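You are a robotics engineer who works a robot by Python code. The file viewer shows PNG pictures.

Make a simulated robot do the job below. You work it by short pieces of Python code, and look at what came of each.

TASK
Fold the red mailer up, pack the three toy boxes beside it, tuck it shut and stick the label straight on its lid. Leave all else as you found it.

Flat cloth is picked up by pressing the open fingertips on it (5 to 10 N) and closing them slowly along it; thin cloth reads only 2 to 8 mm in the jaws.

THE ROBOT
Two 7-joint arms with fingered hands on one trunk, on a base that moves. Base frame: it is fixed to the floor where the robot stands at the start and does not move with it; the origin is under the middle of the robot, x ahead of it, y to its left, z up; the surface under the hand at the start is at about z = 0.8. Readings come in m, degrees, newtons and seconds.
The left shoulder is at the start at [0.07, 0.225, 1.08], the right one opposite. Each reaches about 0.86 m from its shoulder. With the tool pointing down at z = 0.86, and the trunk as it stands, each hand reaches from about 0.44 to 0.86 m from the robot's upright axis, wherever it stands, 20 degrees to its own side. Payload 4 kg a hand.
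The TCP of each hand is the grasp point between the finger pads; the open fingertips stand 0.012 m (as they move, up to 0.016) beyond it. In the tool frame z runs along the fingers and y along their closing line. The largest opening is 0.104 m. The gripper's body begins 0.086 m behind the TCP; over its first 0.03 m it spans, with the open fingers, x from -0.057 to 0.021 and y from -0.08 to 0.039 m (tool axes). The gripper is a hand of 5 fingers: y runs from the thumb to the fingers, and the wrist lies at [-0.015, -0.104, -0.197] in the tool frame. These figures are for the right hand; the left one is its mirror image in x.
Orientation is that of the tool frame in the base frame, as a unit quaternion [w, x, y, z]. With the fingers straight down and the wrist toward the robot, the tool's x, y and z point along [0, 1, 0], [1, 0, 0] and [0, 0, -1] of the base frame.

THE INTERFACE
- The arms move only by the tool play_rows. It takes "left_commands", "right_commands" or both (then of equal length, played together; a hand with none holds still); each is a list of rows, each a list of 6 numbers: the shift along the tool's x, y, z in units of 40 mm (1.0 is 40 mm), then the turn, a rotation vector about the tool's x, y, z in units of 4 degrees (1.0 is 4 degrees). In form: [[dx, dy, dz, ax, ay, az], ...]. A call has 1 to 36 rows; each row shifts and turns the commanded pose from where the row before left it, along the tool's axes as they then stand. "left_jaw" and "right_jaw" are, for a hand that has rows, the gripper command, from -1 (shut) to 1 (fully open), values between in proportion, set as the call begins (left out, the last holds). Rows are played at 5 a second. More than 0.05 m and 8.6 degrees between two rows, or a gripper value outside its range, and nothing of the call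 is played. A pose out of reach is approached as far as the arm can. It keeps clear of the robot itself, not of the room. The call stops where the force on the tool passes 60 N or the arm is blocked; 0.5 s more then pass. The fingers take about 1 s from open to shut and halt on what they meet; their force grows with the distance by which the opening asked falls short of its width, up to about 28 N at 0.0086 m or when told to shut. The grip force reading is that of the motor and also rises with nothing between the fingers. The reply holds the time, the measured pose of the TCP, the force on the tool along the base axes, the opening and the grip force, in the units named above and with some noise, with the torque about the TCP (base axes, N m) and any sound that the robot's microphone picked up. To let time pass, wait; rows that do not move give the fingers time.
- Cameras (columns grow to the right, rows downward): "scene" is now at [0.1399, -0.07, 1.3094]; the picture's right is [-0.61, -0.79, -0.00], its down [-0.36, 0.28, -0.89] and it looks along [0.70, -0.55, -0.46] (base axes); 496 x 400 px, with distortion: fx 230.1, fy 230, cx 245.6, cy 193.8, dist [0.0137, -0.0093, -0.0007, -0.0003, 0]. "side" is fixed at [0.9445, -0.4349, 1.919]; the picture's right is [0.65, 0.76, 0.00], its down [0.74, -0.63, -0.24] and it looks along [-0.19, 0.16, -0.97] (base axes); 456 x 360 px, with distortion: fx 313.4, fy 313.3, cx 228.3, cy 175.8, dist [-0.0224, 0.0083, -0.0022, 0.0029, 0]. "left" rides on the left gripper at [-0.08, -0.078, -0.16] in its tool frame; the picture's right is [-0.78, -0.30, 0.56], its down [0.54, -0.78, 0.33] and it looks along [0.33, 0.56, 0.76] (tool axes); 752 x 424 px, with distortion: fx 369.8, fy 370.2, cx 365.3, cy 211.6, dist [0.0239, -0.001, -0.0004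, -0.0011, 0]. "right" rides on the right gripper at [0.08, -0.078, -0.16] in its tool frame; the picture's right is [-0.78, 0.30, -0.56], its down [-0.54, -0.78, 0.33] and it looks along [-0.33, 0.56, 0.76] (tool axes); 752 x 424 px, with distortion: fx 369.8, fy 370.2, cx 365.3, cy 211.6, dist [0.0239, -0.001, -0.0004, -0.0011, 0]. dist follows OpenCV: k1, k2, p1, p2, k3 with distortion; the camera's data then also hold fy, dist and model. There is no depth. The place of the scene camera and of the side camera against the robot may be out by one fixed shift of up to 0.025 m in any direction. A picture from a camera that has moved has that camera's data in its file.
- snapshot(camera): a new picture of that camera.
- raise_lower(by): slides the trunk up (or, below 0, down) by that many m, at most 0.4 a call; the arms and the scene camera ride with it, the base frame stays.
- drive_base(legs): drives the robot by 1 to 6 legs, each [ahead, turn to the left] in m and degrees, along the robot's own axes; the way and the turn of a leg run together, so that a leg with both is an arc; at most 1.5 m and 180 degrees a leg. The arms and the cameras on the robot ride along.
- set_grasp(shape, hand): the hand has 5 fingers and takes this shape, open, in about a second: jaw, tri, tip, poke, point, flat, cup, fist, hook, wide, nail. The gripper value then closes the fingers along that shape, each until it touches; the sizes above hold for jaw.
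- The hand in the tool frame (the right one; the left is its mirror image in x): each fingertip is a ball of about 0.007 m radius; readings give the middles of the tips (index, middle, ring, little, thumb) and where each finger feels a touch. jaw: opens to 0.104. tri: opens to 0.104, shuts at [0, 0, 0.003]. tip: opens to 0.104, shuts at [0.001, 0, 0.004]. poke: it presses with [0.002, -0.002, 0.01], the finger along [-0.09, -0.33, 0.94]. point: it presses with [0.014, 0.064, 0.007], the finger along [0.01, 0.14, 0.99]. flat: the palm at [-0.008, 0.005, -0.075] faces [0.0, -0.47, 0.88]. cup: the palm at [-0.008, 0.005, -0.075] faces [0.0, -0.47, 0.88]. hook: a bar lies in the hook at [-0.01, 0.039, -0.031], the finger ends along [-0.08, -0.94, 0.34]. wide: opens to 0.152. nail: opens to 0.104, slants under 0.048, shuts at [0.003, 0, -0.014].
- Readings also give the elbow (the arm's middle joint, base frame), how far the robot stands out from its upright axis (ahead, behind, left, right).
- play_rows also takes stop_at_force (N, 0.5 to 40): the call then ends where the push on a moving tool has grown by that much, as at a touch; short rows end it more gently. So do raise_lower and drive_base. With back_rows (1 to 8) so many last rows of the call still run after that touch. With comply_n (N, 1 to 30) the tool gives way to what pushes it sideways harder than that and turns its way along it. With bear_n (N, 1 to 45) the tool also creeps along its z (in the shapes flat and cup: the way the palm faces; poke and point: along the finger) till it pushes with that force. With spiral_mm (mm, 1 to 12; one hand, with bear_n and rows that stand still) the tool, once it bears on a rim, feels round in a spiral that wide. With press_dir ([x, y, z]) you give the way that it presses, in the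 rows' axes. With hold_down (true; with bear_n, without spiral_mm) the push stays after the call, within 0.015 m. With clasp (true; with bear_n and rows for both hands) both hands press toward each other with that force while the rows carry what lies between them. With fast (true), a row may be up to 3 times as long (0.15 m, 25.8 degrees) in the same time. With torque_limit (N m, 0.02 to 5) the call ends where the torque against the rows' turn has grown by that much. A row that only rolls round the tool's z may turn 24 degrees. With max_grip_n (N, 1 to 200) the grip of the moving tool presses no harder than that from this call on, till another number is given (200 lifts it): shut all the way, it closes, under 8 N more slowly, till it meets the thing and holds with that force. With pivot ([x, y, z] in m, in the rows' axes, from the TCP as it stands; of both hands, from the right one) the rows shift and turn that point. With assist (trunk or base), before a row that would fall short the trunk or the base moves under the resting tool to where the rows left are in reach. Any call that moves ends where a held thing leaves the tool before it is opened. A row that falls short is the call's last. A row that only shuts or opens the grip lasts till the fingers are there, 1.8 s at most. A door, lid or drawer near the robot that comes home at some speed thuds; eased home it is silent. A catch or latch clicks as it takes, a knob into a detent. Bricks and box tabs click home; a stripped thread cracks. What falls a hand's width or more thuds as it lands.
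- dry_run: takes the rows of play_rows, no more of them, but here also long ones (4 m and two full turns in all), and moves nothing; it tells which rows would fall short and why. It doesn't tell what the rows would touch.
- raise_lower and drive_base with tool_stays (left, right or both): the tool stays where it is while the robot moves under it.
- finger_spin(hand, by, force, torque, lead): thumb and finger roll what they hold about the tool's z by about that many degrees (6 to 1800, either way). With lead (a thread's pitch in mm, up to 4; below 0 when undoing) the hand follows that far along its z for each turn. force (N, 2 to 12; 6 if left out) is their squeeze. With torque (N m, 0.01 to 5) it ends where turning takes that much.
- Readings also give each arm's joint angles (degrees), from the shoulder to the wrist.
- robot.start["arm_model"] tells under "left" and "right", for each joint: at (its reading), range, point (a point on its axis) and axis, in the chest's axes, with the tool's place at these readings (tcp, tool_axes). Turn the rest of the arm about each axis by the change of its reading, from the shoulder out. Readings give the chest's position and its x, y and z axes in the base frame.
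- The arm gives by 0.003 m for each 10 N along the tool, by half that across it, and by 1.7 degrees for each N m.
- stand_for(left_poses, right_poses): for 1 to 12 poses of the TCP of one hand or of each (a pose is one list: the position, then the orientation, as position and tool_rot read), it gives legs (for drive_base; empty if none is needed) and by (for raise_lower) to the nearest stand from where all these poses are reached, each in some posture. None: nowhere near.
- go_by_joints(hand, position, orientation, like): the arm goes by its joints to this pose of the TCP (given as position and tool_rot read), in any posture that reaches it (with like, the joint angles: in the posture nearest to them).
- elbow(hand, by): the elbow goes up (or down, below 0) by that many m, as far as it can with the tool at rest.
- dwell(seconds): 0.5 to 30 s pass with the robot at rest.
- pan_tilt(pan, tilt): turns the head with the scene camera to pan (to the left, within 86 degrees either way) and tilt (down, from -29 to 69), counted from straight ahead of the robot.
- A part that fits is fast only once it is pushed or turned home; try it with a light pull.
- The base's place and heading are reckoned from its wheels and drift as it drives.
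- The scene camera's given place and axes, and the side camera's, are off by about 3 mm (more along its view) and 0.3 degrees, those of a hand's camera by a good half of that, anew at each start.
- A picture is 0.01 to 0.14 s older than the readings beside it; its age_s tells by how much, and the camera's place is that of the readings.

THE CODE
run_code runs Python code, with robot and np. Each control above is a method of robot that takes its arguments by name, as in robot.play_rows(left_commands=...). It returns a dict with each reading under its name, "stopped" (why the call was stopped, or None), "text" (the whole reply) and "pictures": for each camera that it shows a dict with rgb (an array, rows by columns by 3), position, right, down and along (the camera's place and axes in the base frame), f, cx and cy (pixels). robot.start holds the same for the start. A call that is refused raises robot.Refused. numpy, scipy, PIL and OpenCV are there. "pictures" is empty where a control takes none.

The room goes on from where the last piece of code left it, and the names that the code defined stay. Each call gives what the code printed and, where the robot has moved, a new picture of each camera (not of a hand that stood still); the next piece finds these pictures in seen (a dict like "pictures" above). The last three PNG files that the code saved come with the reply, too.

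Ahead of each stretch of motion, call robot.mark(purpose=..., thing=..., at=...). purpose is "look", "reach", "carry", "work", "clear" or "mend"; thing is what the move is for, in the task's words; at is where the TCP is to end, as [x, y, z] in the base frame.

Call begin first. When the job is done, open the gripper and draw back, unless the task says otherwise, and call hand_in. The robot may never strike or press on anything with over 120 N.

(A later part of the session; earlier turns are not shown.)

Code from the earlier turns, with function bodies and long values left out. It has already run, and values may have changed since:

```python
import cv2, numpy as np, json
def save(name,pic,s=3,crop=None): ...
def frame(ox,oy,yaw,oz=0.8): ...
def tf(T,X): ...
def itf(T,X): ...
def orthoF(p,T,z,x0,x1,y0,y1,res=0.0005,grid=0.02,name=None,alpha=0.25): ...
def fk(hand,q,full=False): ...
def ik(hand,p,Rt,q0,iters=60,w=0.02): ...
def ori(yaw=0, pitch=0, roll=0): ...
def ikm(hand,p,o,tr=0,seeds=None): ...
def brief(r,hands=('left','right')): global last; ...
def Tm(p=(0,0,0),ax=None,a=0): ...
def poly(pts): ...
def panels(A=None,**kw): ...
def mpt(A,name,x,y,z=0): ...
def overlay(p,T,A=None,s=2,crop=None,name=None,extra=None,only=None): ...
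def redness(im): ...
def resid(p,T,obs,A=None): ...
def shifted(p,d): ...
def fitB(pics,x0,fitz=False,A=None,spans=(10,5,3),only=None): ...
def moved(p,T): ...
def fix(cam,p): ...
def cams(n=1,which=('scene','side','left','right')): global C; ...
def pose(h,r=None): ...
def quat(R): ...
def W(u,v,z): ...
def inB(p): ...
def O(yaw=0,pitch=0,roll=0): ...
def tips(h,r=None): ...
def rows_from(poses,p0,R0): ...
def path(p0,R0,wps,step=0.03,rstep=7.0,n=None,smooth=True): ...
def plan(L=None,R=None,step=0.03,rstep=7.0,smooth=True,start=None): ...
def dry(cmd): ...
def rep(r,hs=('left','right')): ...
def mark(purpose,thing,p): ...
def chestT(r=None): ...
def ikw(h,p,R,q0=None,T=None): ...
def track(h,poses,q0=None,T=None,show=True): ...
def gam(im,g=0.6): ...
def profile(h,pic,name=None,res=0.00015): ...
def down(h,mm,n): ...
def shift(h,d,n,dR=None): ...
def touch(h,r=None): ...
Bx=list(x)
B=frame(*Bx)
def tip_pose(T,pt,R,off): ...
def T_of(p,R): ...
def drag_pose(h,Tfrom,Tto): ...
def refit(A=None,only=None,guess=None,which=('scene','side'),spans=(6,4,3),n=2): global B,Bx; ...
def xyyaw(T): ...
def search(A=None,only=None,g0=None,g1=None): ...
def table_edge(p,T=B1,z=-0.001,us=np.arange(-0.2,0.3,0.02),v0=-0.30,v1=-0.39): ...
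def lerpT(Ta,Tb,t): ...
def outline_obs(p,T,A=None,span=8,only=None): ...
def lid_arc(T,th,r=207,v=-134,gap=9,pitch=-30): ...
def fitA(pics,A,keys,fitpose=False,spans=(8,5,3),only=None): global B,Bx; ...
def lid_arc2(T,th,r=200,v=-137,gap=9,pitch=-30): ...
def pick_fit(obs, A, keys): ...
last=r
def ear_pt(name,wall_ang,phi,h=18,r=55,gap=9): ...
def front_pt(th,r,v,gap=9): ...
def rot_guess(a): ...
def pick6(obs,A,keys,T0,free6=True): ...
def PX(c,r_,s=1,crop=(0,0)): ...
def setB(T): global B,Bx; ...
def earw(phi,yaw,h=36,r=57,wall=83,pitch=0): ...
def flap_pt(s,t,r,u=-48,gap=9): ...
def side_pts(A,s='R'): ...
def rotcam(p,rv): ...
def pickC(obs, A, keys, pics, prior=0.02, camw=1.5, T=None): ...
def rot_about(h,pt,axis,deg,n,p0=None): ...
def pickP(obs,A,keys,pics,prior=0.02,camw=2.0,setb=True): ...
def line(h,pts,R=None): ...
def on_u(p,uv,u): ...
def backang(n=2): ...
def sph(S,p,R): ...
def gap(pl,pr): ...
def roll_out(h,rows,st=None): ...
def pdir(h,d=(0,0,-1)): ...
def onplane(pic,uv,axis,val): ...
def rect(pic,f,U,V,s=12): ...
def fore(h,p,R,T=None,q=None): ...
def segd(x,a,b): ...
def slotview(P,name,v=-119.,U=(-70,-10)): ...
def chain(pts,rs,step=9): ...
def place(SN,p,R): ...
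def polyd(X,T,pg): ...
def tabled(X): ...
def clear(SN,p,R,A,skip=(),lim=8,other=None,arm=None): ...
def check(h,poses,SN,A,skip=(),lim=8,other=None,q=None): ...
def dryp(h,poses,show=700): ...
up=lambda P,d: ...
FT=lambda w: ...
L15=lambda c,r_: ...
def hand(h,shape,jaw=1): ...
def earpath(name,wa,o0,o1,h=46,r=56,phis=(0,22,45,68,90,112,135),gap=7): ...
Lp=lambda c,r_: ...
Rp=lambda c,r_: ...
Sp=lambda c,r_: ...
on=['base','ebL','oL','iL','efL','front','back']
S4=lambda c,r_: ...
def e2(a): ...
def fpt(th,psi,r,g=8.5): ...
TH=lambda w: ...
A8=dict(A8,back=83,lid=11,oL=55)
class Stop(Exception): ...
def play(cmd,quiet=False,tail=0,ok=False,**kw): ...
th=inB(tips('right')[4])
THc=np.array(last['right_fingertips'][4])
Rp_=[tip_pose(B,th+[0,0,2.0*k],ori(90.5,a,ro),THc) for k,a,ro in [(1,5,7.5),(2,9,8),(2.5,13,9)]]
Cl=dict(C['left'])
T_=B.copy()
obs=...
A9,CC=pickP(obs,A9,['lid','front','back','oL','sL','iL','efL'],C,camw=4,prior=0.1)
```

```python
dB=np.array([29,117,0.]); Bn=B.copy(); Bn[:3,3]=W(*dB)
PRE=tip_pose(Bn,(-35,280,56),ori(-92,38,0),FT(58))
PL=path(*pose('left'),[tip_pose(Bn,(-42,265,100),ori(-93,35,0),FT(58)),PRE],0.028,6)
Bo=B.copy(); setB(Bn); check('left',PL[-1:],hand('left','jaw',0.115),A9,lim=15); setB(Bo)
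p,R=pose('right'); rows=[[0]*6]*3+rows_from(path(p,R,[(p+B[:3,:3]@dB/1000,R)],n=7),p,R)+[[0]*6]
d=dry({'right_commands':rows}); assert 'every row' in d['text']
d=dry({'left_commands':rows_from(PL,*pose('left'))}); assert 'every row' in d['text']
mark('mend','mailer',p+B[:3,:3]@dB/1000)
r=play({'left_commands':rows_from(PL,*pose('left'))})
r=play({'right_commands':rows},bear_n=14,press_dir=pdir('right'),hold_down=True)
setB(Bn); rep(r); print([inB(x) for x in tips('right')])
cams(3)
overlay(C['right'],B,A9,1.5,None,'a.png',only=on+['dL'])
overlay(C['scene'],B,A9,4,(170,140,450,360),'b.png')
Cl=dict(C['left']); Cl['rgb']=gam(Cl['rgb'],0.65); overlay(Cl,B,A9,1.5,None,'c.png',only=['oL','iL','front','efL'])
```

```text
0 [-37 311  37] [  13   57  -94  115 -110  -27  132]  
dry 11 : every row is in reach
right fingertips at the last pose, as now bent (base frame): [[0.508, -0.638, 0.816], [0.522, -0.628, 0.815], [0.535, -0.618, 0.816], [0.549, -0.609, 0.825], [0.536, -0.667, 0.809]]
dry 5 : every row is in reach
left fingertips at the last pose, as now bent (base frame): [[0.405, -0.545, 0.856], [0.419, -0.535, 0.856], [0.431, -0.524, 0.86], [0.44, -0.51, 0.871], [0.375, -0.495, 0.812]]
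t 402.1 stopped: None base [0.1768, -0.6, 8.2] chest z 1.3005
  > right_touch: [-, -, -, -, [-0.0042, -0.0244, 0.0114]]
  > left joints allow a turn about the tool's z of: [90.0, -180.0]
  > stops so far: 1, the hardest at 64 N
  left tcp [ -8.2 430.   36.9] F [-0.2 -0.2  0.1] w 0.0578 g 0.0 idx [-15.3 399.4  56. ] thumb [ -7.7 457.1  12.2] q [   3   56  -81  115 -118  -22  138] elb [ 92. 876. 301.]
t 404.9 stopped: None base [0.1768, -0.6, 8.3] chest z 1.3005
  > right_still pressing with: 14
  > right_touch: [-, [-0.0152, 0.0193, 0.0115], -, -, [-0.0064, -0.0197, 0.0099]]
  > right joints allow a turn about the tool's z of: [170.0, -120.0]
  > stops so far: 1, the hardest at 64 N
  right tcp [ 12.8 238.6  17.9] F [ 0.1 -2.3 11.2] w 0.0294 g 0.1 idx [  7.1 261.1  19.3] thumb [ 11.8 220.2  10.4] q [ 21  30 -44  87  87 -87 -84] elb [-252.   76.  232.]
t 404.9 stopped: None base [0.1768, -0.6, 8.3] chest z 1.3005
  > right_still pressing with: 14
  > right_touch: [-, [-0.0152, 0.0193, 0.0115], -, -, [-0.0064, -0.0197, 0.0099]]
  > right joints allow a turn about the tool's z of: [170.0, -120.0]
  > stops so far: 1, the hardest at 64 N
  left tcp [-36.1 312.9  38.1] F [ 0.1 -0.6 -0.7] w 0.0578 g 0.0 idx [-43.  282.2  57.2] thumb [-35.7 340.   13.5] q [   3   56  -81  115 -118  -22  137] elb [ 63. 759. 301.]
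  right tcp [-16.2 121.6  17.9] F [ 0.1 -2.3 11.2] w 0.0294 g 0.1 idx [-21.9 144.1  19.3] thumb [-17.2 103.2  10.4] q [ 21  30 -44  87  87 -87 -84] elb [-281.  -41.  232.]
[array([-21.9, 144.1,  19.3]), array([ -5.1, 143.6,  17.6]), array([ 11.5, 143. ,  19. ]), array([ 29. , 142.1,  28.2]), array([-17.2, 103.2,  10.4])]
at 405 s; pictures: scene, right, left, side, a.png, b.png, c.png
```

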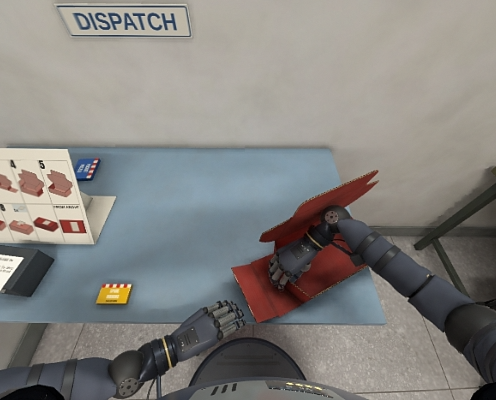

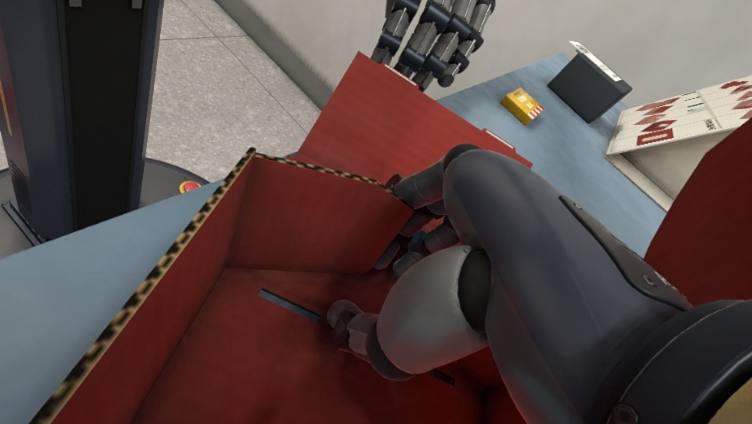

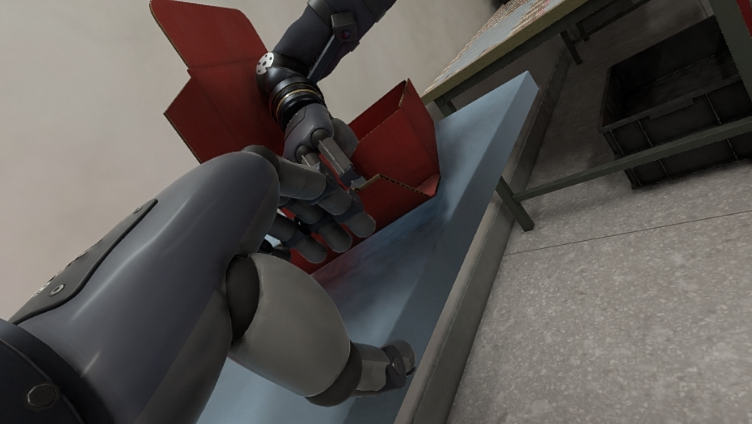

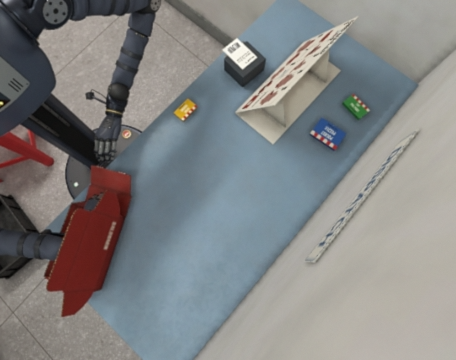

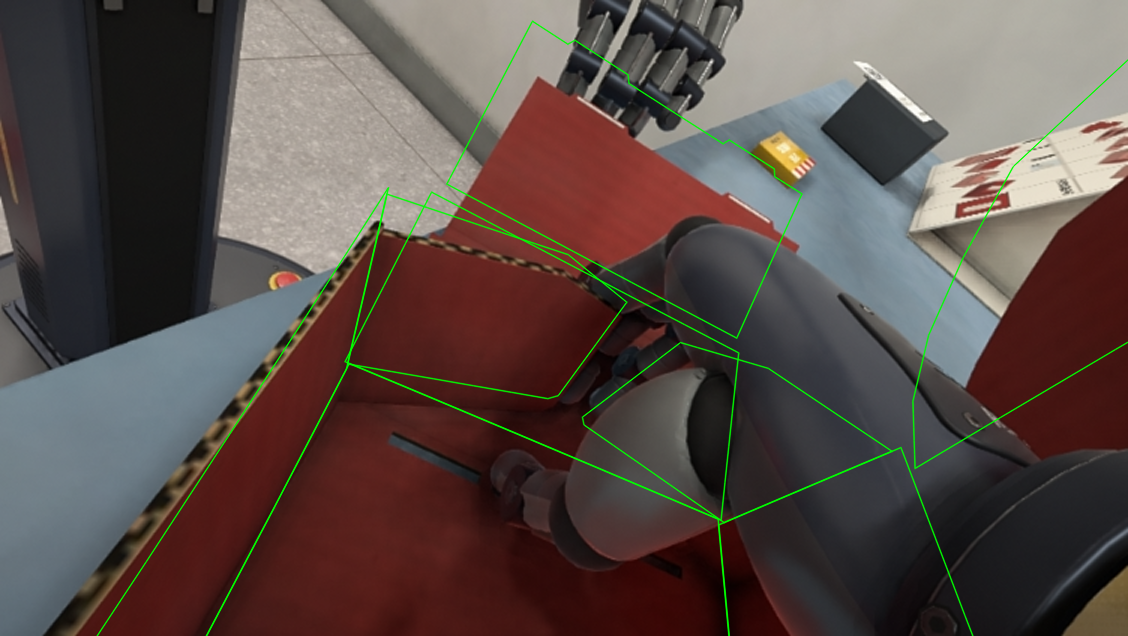

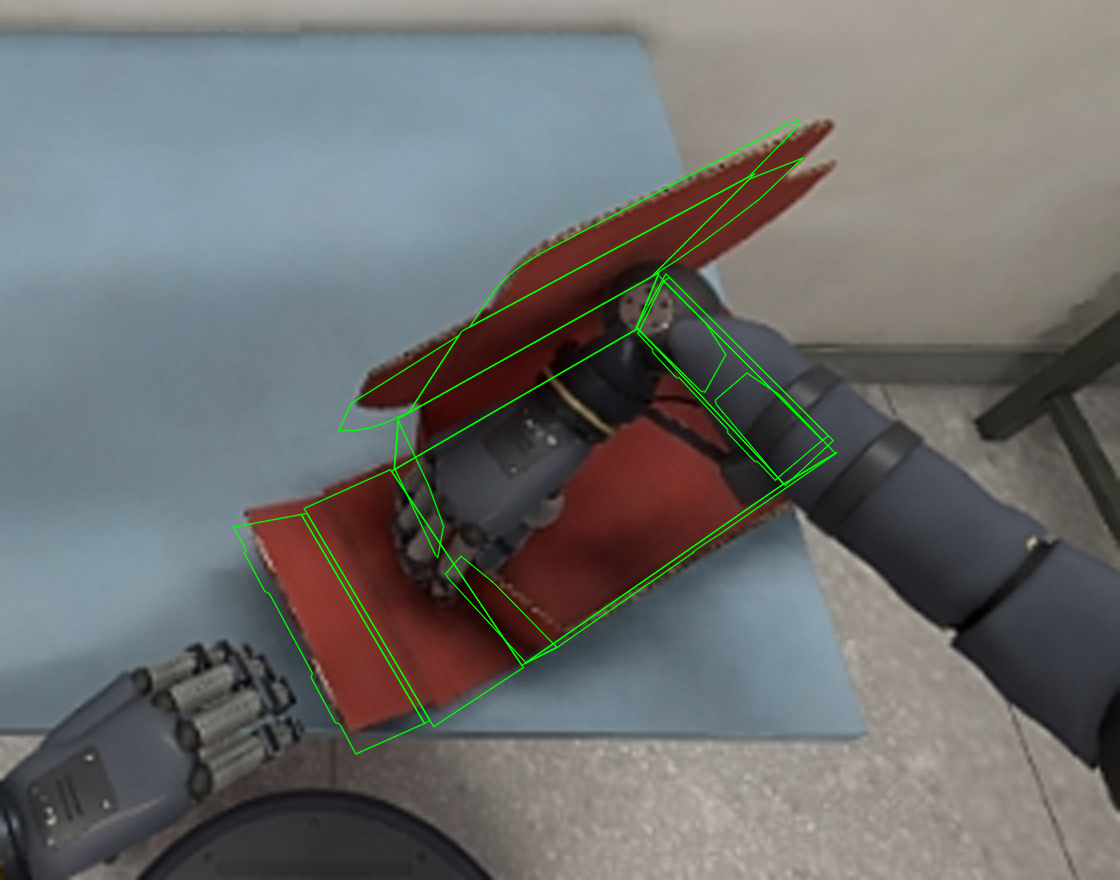

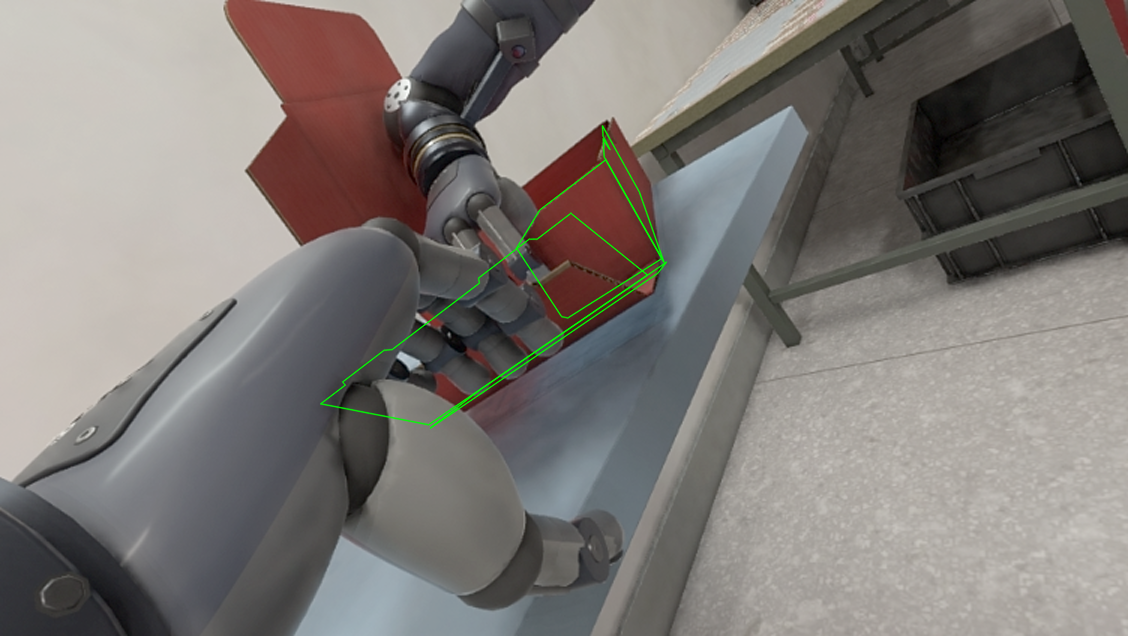

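```python
S5=lambda c,r_:PX(c,r_,4,(170,140))
obs=[('right','front',-77.5,123,L15(377,223)),('right','base',-41.5,120.5,L15(434,456)),('right','oL',-80.5,80,L15(424,238)),('right','iL',74,76,L15(799,246)),('right','iL',-74,76,L15(539,77)),('right','efL',-60,75,L15(620,316)),('right','dL',70,68,L15(1059,228)),('right','base',59,120.5,L15(681,573)),
('left','oL',-80.5,80,L15(652,293)),('left','iL',-74,76,L15(569,262)),('left','front',-77.5,-123,L15(612,119)),('left','dL',126,68,L15(247,171)),
('scene','iL',74,76,S5(245,513)),('scene','iL',-74,76,S5(352,731)),('scene','front',-77.5,123,S5(567,630)),('side','dR',126,-68,np.array([62.5,315.5])),('side','iL',74,76,np.array([131,176.]))]
A9,CC=pickP(obs,A9,['lid','front','back','oL','sL','iL','efL'],C,camw=4,prior=0.1); print(Bx[2]-7.75,side_pts(A9,'L')); rep(last)
print([inB(x) for x in tips('right')])
overlay(CC['right'],B,A9,1.5,None,'a.png',only=on+['dL'])
p,R=pose('right'); Rb=B[:3,:3].T@R; print(np.degrees(np.arctan2(Rb[1,1],Rb[0,1])),Rb[:,2])
```

```text
{'lid': 17.9, 'front': 83.9, 'back': 82.8, 'oL': 9.4, 'sL': 26.0, 'iL': 6.9, 'efL': 68.4} shift [ -6.2 -16.3  -3.9] B1 [ -89.  -204.2] cam [ 0.01 -0.43 -0.39  0.67  0.21 -0.2 ] res [ 0.3 -0.8  1.1  1.5  3.4 -2.6 -2.2  1.1 -3.6 -0.   0.8 -0.2  0.9  0.2
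 -0.7 -0.4  0.7  0.5 -0.4 -1.5 -0.3  0.9  0.2 -1.2  0.4 -1.4 -0.3  0.1
  0.3  0.7 -1.9  1.1 -0.8 -0.1]
27.014735893735676 {'top': array([204.4,  14.1]), 'spine': array([209.3,  17.5]), 'tip': array([265.5,  68.7])}
t 404.9 stopped: None base [0.1768, -0.6, 8.3] chest z 1.3005
  > right_still pressing with: 14
  > right_touch: [-, [-0.0152, 0.0193, 0.0115], -, -, [-0.0064, -0.0197, 0.0099]]
  > right joints allow a turn about the tool's z of: [170.0, -120.0]
  > stops so far: 1, the hardest at 64 N
  left tcp [-52.2 326.4  38.1] F [ 0.1 -0.6 -0.7] w 0.0578 g 0.0 idx [-57.1 295.3  57.2] thumb [-53.7 353.5  13.5] q [   3   56  -81  115 -118  -22  137] elb [ 16. 778. 301.]
  right tcp [-19.4 136.9  17.9] F [ 0.3 -2.3 11.2] w 0.0294 g 0.1 idx [-26.6 159.   19.3] thumb [-19.2 118.5  10.4] q [ 21  30 -44  87  87 -87 -84] elb [-273.  -43.  232.]
[array([-26.6, 159. ,  19.3]), array([ -9.8, 159.6,  17.6]), array([  6.8, 160.2,  19. ]), array([ 24.3, 160.5,  28.2]), array([-19.2, 118.5,  10.4])]
89.88260275807379 [-0.16710266  0.22655036 -0.95955804]
at 405 s; pictures: a.png
```

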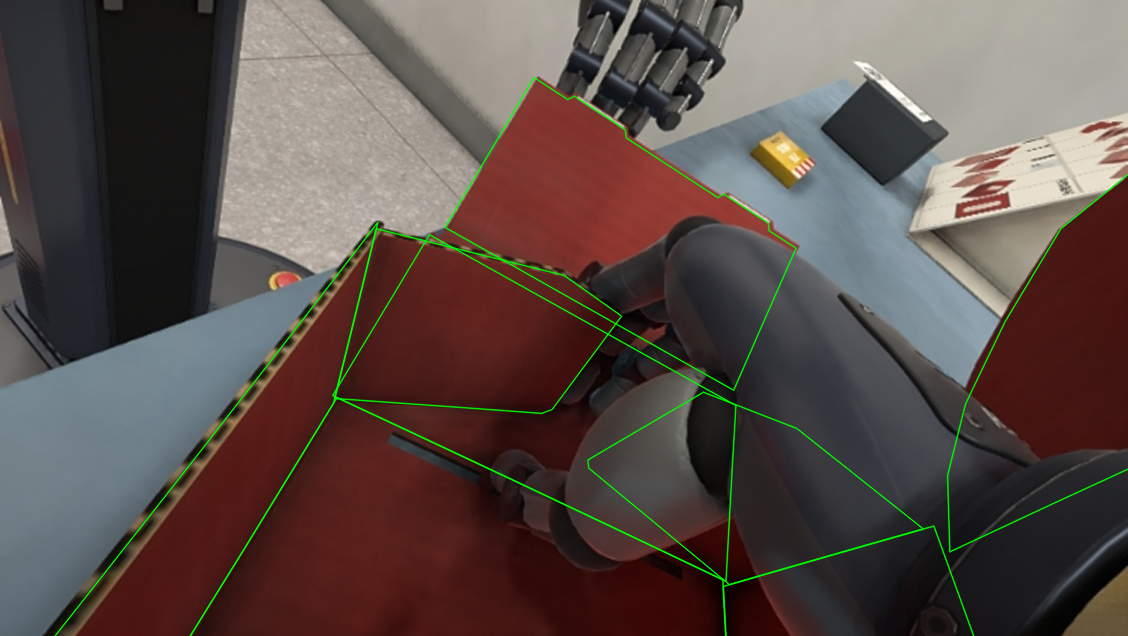

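```python
th=inB(tips('right')[4]); THc=np.array(last['right_fingertips'][4]); THc2=np.array([0,-0.0255,0.003])
Rp_=[tip_pose(B,th,ori(90,a,ro),o) for a,ro,o in [(20,10,(THc+THc2)/2),(27,10,THc2),(34,10,THc2),(40,10,THc2)]]
A10=dict(A9,efL=81,ebL=79,oL=41,sL=36,iL=14,lid=21)
check('right',Rp_[-1:],hand('right','jaw',-0.3),A10,lim=12)
ST=[(16,31,64,-44,39),(24,38,56,-38,38),(33,45,50,-31,36),(41,50,47,-25,34)]
FL=[tip_pose(B,(u,*fpt(t_,ps,rr)),ori(-92,a,0),FT(58)) for t_,ps,rr,u,a in ST]
PP=path(*pose('left'),FL,0.02,5); cl={'left_commands':rows_from(PP,*pose('left'))}; d=dry(cl); assert 'every row' in d['text']
cr={'right_commands':rows_from(Rp_,*pose('right'))}; d=dry(cr); assert 'every row' in d['text']
mark('mend','left ears of the mailer',Rp_[-1][0])
r=play(cr,tail=2,right_jaw=-0.3,bear_n=12,press_dir=[float(x) for x in Rp_[2][1].T@np.array([0,0,-1.])],hold_down=True)
print([inB(x) for x in tips('right')])
cams(2,('right','left','scene'))
overlay(C['right'],B,dict(A10,oL=16,sL=24,iL=7),1.5,None,'a.png',only=on+['dL'])
```

```text
0 [-16 136  29] [  21   29  -42   68  113  -91 -100]  base/thumb:1 efL/idx:1 ebL/lit:-11 oL/mid:-0 table/thumb:5
dry 6 : every row is in reach
left fingertips at the last pose, as now bent (base frame): [[0.481, -0.615, 0.905], [0.495, -0.606, 0.905], [0.508, -0.596, 0.909], [0.519, -0.583, 0.92], [0.453, -0.56, 0.865]]
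dry 4 : every row is in reach
right fingertips at the last pose, as now bent (base frame): [[0.515, -0.637, 0.835], [0.528, -0.628, 0.833], [0.543, -0.62, 0.834], [0.561, -0.616, 0.841], [0.536, -0.663, 0.81]]
t 406.6 stopped: None base [0.1768, -0.6, 8.2] chest z 1.3004
  > left_mean force: [0.06, 0.09, -0.29]
  > right_mean force: [4.41, -1.79, 14.65]
  > right_still pressing with: 12
  > right_touch: [[0.0069, 0.0291, -0.0172], -, -, [-0.0512, 0.0221, -0.0582], [-0.0041, -0.0272, 0.0109]]
  > right joints allow a turn about the tool's z of: [240.0, -90.0]
  > stops so far: 1, the hardest at 64 N
  right tcp [-14.3 134.7  27.8] F [ 2.5 -2.7 14.4] w 0.0365 g 0.1 idx [-18.8 157.   42.1] thumb [-18.4 117.6  10.1] q [ 18  26 -35  68 108 -95 -99] elb [-270.  -26.  219.]
[array([-18.8, 157. ,  42.1]), array([ -1.1, 157.7,  38.9]), array([ 14.9, 154.7,  39.4]), array([ 32.7, 148. ,  46.9]), array([-18.4, 117.6,  10.1])]
at 407 s; pictures: scene, right, side, a.png
```

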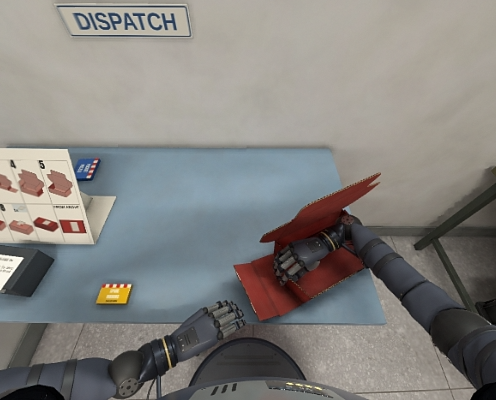

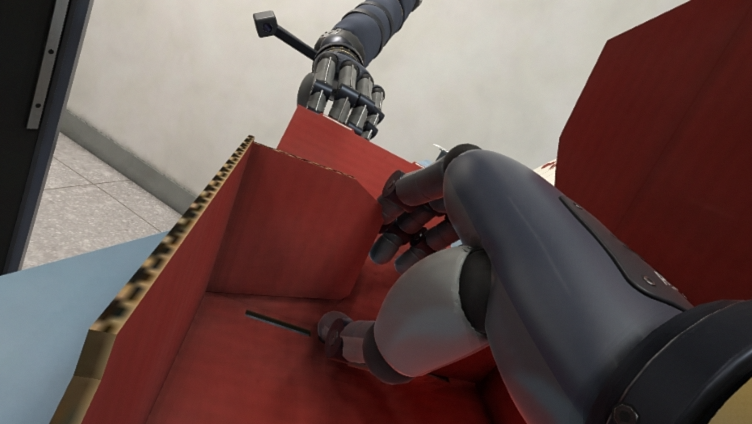

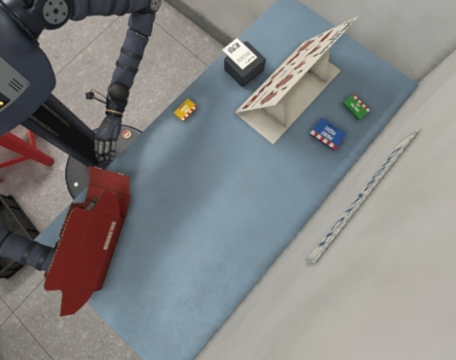

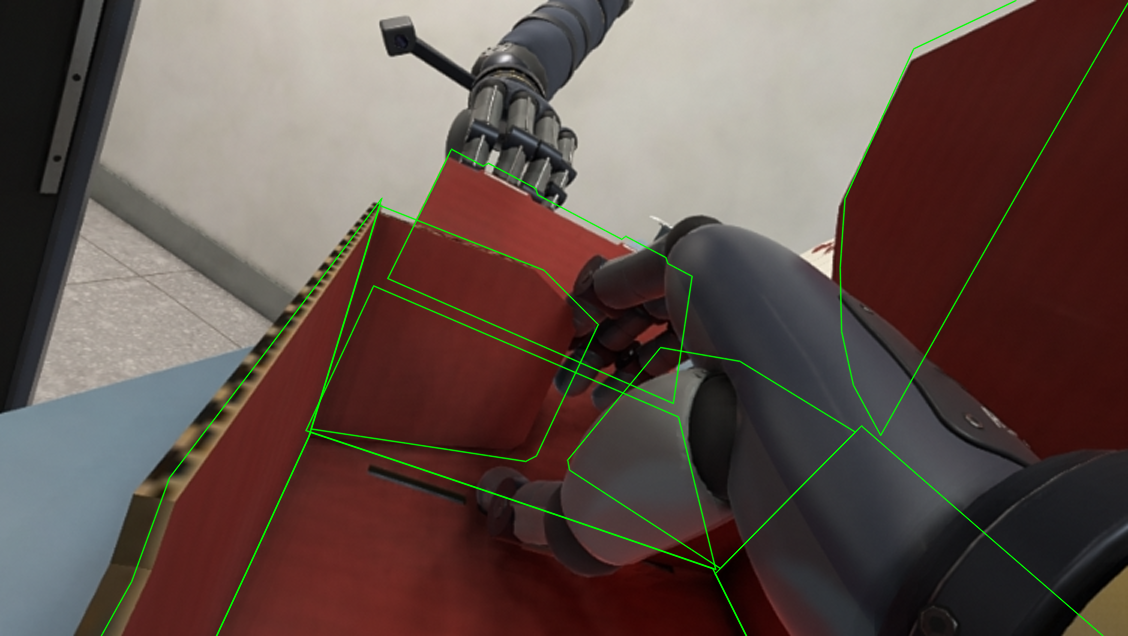

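```python
th=inB(tips('right')[4])
Rp_=[tip_pose(B,th,ori(90,40,ro),np.array([0,y,0.003])) for ro,y in [(7,-0.0205),(6,-0.0175)]]
mark('mend','left ears of the mailer',Rp_[-1][0])
r=play({'right_commands':rows_from(Rp_,*pose('right'))},tail=2,right_jaw=-0.61,bear_n=13,press_dir=pdir('right'),hold_down=True)
print([inB(x) for x in tips('right')])
cams(2,('right','left','scene'))
overlay(C['right'],B,dict(A10,oL=16,sL=24,iL=7),1.5,None,'a.png',only=on)
```

```text
t 407.9 stopped: None base [0.1768, -0.6, 8.2] chest z 1.3004
  > left_mean force: [0.14, -0.07, -0.06]
  > right_mean force: [0.65, 1.67, 6.8]
  > right_still pressing with: 13
  > right_touch: [[0.0065, 0.0085, -0.0001], -, -, [-0.0499, 0.0191, -0.0627], [0.0044, 0.0007, 0.0061]]
  > right joints allow a turn about the tool's z of: [250.0, -80.0]
  > stops so far: 1, the hardest at 64 N
  right tcp [-18.  132.1  22.1] F [2.  0.9 8.2] w 0.015 g 7.8 idx [-22.5 143.8  29.5] thumb [-18.8 130.9  25.1] q [  17   26  -34   68  108  -95 -104] elb [-280.  -23.  219.]
[array([-22.5, 143.8,  29.5]), array([ -6.6, 139.7,  26.9]), array([  9.2, 141.7,  24.9]), array([ 27.1, 142.9,  42.5]), array([-18.8, 130.9,  25.1])]
at 408 s; pictures: scene, right, side, a.png
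```

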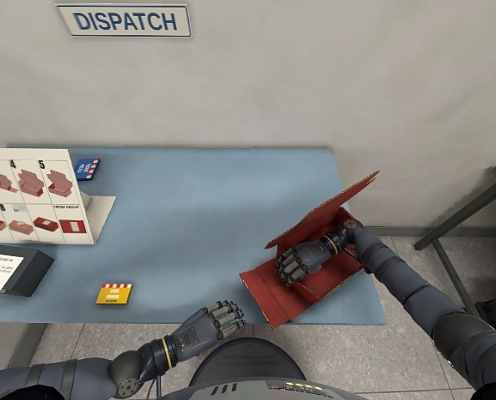

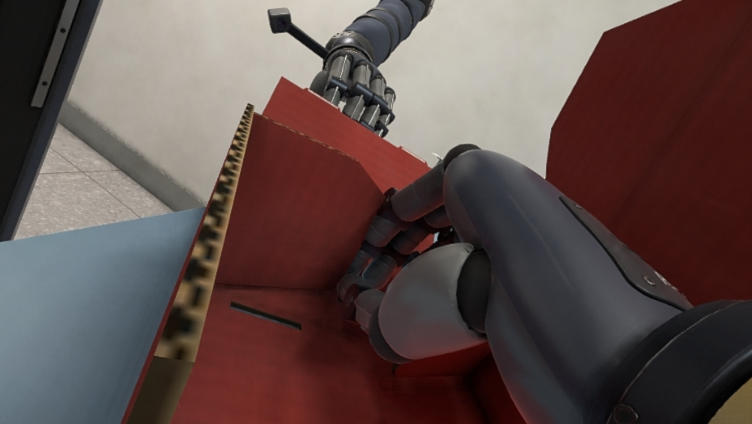

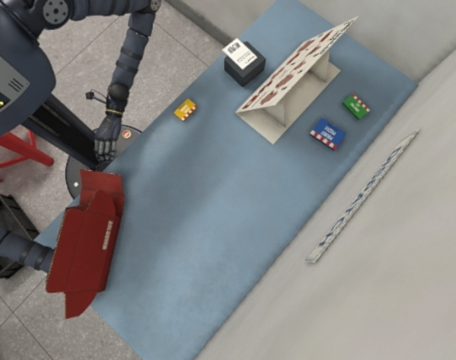

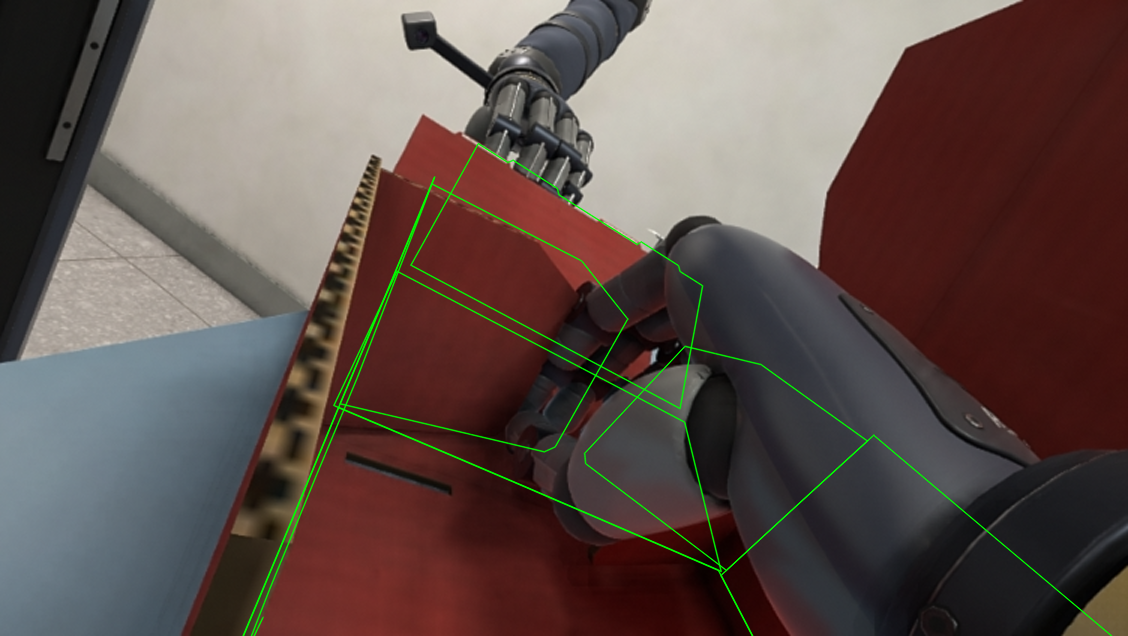

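```python
cams(3)
overlay(C['scene'],None,None,4,(170,140,450,360),'a.png')
save('b.png',gam(C['left']['rgb'],0.6),1.5)
save('c.png',gam(C['right']['rgb'],0.6),1.5)
```

```text
at 408 s; pictures: a.png, b.png, c.png
```

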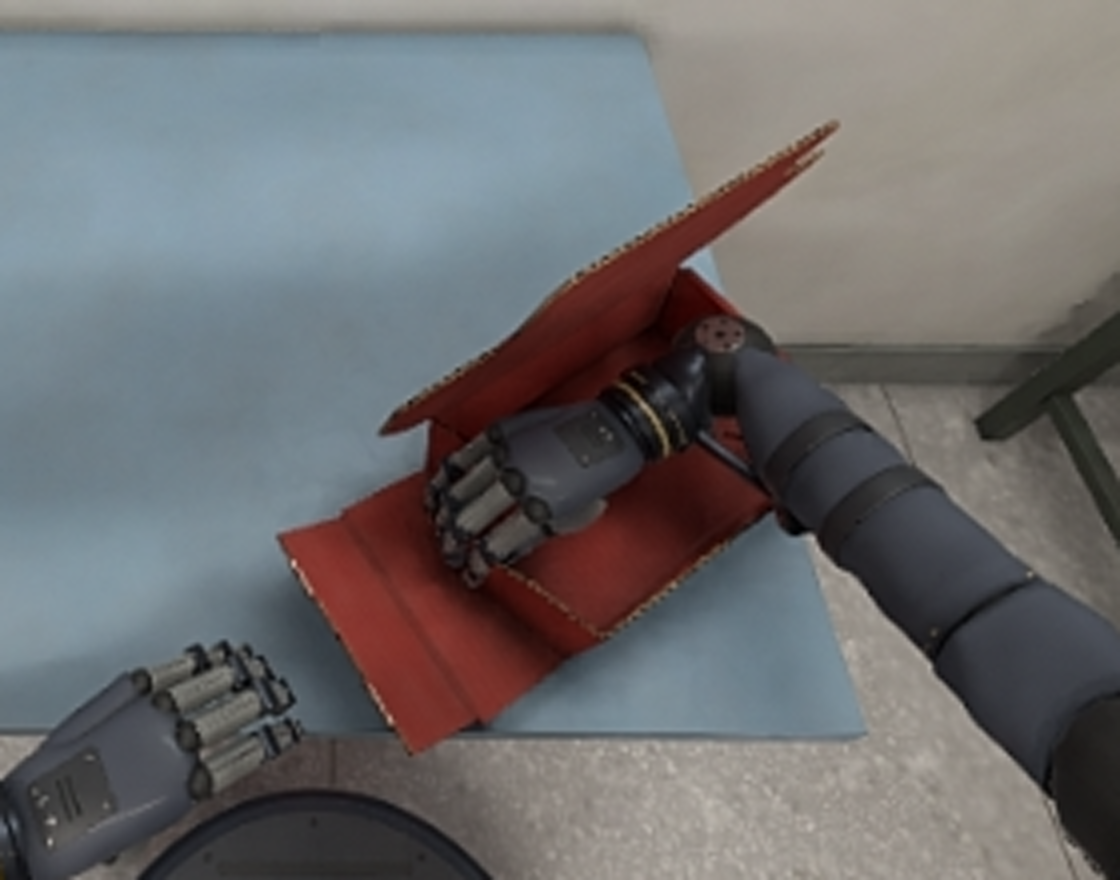

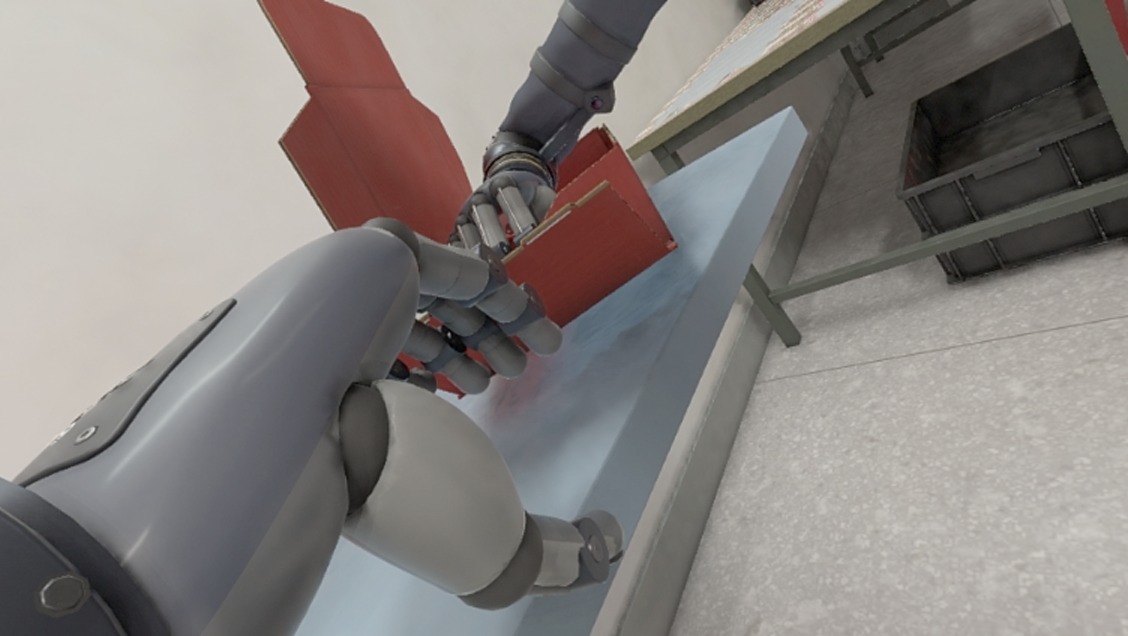

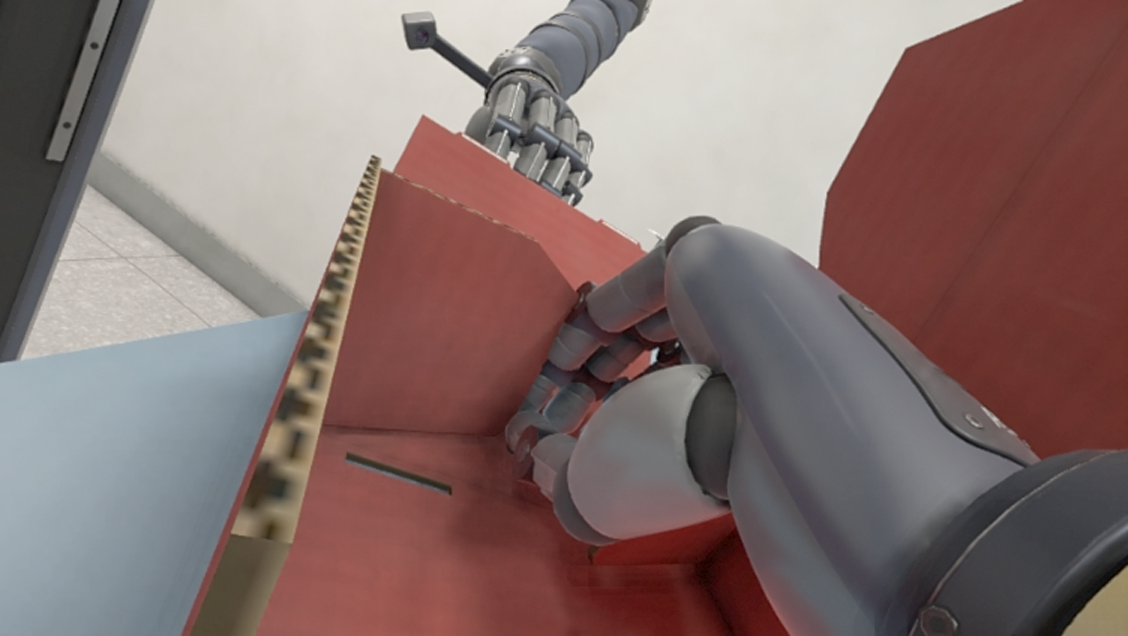

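```python
obs=[('right','front',-77.5,123,L15(375,157)),('right','base',-41.5,120.5,L15(399,474)),('right','iL',-74,76,L15(423,115)),('right','efL',-72,50,L15(537,241)),('right','dL',126,68,L15(906,48)),('right','dL',70,68,L15(828,192)),('right','base',79,-0+125.5,L15(697,563)),
('left','oL',-80.5,80,L15(678,246)),('left','oL',80.5,80,L15(461,398)),('left','iL',-74,76,L15(606,181)),('left','front',-77.5,-123,L15(604,125)),('left','dL',126,68,L15(279,142)),
('scene','iL',74,76,S5(278,537)),('scene','iL',-74,76,S5(412,756)),('scene','front',-77.5,123,S5(603,637)),('side','dR',126,-68,np.array([66,318.5])),('side','iL',74,76,np.array([122,175.5]))]
obs.pop(6)
A9,CC=pickP(obs,dict(A9,oL=16),['lid','front','back','oL','sL','iL','efL'],C,camw=4,prior=0.1); print(Bx[2]-7.75,side_pts(A9,'L')); rep(last)
print([inB(x) for x in tips('right')],inB(C['right']['position']))
p,R=pose('right'); print(inB(p+R@np.array(last['right_touch'][3])) if isinstance(last['right_touch'],list) and not isinstance(last['right_touch'][3],str) and last['right_touch'][3] is not None else last['right_touch'])
overlay(CC['right'],B,A9,1.5,None,'a.png',only=on+['dL'])
overlay(C['scene'],B,A9,4,(170,140,450,360),'b.png',only=on+['dL','oR'])
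```

```text
{'lid': 20.6, 'front': 84.1, 'back': 82.6, 'oL': 15.7, 'sL': 24.9, 'iL': 6.2, 'efL': 74.4} shift [-1.  -7.6  5.9] B1 [ -86.4 -211.4] cam [ 0.02 -0.41 -0.14  0.29  0.03 -0.28] res [ 0.   0.2  1.  -0.6 -1.3 -0.3 -0.4  0.4  0.6 -0.1  0.6  0.7 -0.4 -0.2
 -1.1  2.1  0.5 -0.6  0.4 -0.2  0.4 -1.  -0.9 -1.  -0.2  0.1  0.4  0.8
 -1.  -0.5 -1.4 -0.4]
32.91371935761089 {'top': array([202.5,  22.6]), 'spine': array([207.1,  26.6]), 'tip': array([259.1,  82. ])}
t 407.9 stopped: None base [0.1768, -0.6, 8.2] chest z 1.3004
  > left_mean force: [0.14, -0.07, -0.06]
  > right_mean force: [0.65, 1.67, 6.8]
  > right_still pressing with: 13
  > right_touch: [[0.0065, 0.0085, -0.0001], -, -, [-0.0499, 0.0191, -0.0627], [0.0044, 0.0007, 0.0061]]
  > right joints allow a turn about the tool's z of: [250.0, -80.0]
  > stops so far: 1, the hardest at 64 N
  left tcp [-16.8 338.1  38.3] F [-0.5  0.4  0.1] w 0.0578 g 0.0 idx [-24.9 307.7  57.4] thumb [-15.4 365.2  13.7] q [   3   57  -81  115 -118  -22  137] elb [ 97. 780. 303.]
  right tcp [ -2.6 140.7  22.1] F [2.1 0.7 8.2] w 0.015 g 7.8 idx [ -5.8 152.8  29.5] thumb [ -3.5 139.6  25.1] q [  17   26  -34   68  108  -95 -104] elb [-279.   13.  219.]
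[array([ -5.8, 152.8,  29.5]), array([  9.6, 147.1,  26.9]), array([ 25.5, 147.4,  24.9]), array([ 43.4, 146.7,  42.5]), array([ -3.5, 139.6,  25.1])] [-91.3 -13.5 101.6]
[ 50.1 109.1  76.9]
at 408 s; pictures: a.png, b.png
```

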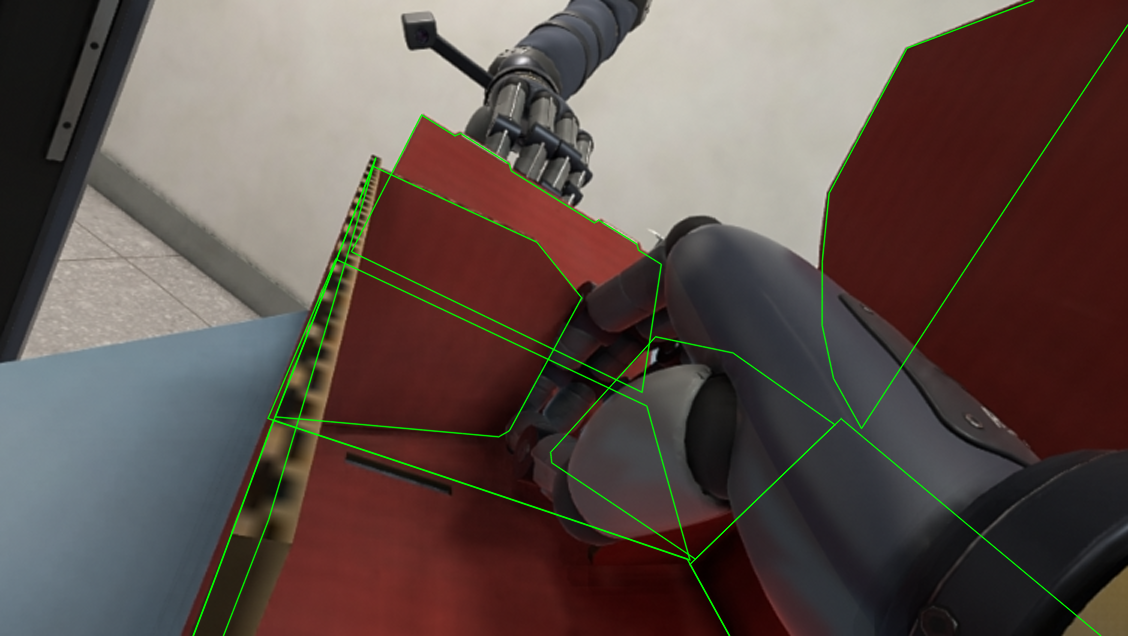

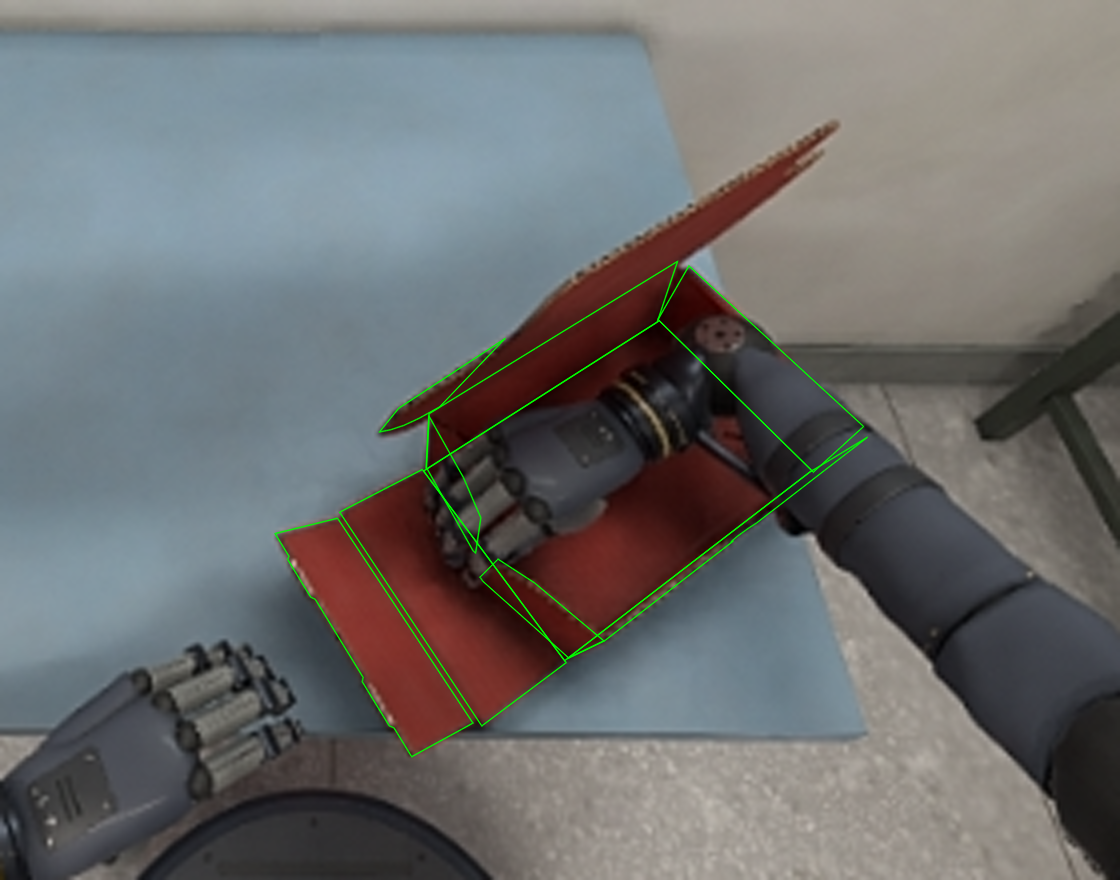

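```python
RFw=lambda w:np.array([-0.0185,(7+w/2)/1000,-0.002])
Ra=[tip_pose(B,(17,159,41),ori(85,35,6),RFw(31)),tip_pose(B,(12,168,52),ori(87,31,7),RFw(31))]
Rb=[tip_pose(B,(5,167,58),ori(89,30,8),RFw(50)),tip_pose(B,(0,165,61),ori(90,29,8),RFw(68)),tip_pose(B,(-1,161,61),ori(90,29,8),RFw(83)),tip_pose(B,(-1,152,60),ori(90,29,8),RFw(83))]
A10=dict(A9,ebL=78)
for P_,w in zip(Ra+Rb,(31,31,50,68,83,83)):
    print(inB(P_[0]),clear(hand('right','jaw',w/52-1),*P_,A10),inB(P_[0]+P_[1]@np.array([0,-(8+w/2)/1000,0.002])))
d=dryp('right',Ra+Rb); assert 'every row' in d['text']
mark('mend','left ears of the mailer',Rb[-1][0])
r=play({'right_commands':rows_from(Ra,*pose('right'))},right_jaw=-0.4)
print([inB(x) for x in tips('right')])
r=play({'right_commands':rows_from(Rb,*pose('right'))},right_jaw=0.6)
print([inB(x) for x in tips('right')])
cams(2)
overlay(C['right'],B,A10,1.5,None,'a.png',only=on)
overlay(C['scene'],B,A10,4,(170,140,450,360),'b.png',only=on+['dL','oR'])
```

```text
[ -4.3 143.5  28.5] base/thumb:4 efL/idx:4 ebL/lit:-6 oL/thumb:3 table/thumb:7 [ -7.5 125.6  13.4]
[ -8.9 150.8  41.1] efL/thumb:2 [-11.6 131.8  27.3]
[-16.3 140.7  43. ]  [-19.3 113.1  25. ]
[-21.3 130.1  42.2]  [-24.4  94.3  20.3]
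[-22.8 119.6  38.6] base/thumb:4 efL/mid:7 ebL/lit:6 table/thumb:7 [-26.4  77.2  13.1]
[-22.8 110.6  37.6] base/thumb:3 efL/idx:-2 ebL/lit:-3 table/thumb:6 [-26.4  68.2  12.1]
dry 6 : every row is in reach

t 409.2 stopped: None base [0.1768, -0.6, 8.2] chest z 1.3004
  > right joints allow a turn about the tool's z of: [180.0, -100.0]
  > stops so far: 1, the hardest at 64 N
  right tcp [-11.2 149.7  34.8] F [0.8 0.3 0.2] w 0.0305 g 0.2 idx [-15.2 171.9  43.3] thumb [-14.2 131.   19.9] q [ 17  29 -37  80 102 -92 -95] elb [-287.    4.  227.]
[array([-15.2, 171.9,  43.3]), array([  1.1, 170.2,  40.7]), array([ 18.4, 168.5,  42.7]), array([ 35.1, 163.4,  52.5]), array([-14.2, 131. ,  19.9])]
t 411.1 stopped: None base [0.1768, -0.6, 8.2] chest z 1.301
  > right_touch: [[0.0068, 0.0421, -0.0122], -, -, [-0.0458, 0.0398, -0.027], -]
  > right joints allow a turn about the tool's z of: [180.0, -90.0]
  > stops so far: 1, the hardest at 64 N
  right tcp [-22.3 110.8  37.7] F [-0.5  1.1  1.7] w 0.0839 g 0.1 idx [-25.7 155.7  59.2] thumb [-26.   69.8  11.6] q [ 20  31 -37  76 102 -97 -98] elb [-283.  -11.  234.]
[array([-25.7, 155.7,  59.2]), array([ -8.9, 154.6,  55.9]), array([  9.5, 154.3,  57. ]), array([ 26. , 147.8,  70.5]), array([-26. ,  69.8,  11.6])]
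at 411 s; pictures: scene, right, side, a.png, b.png
```

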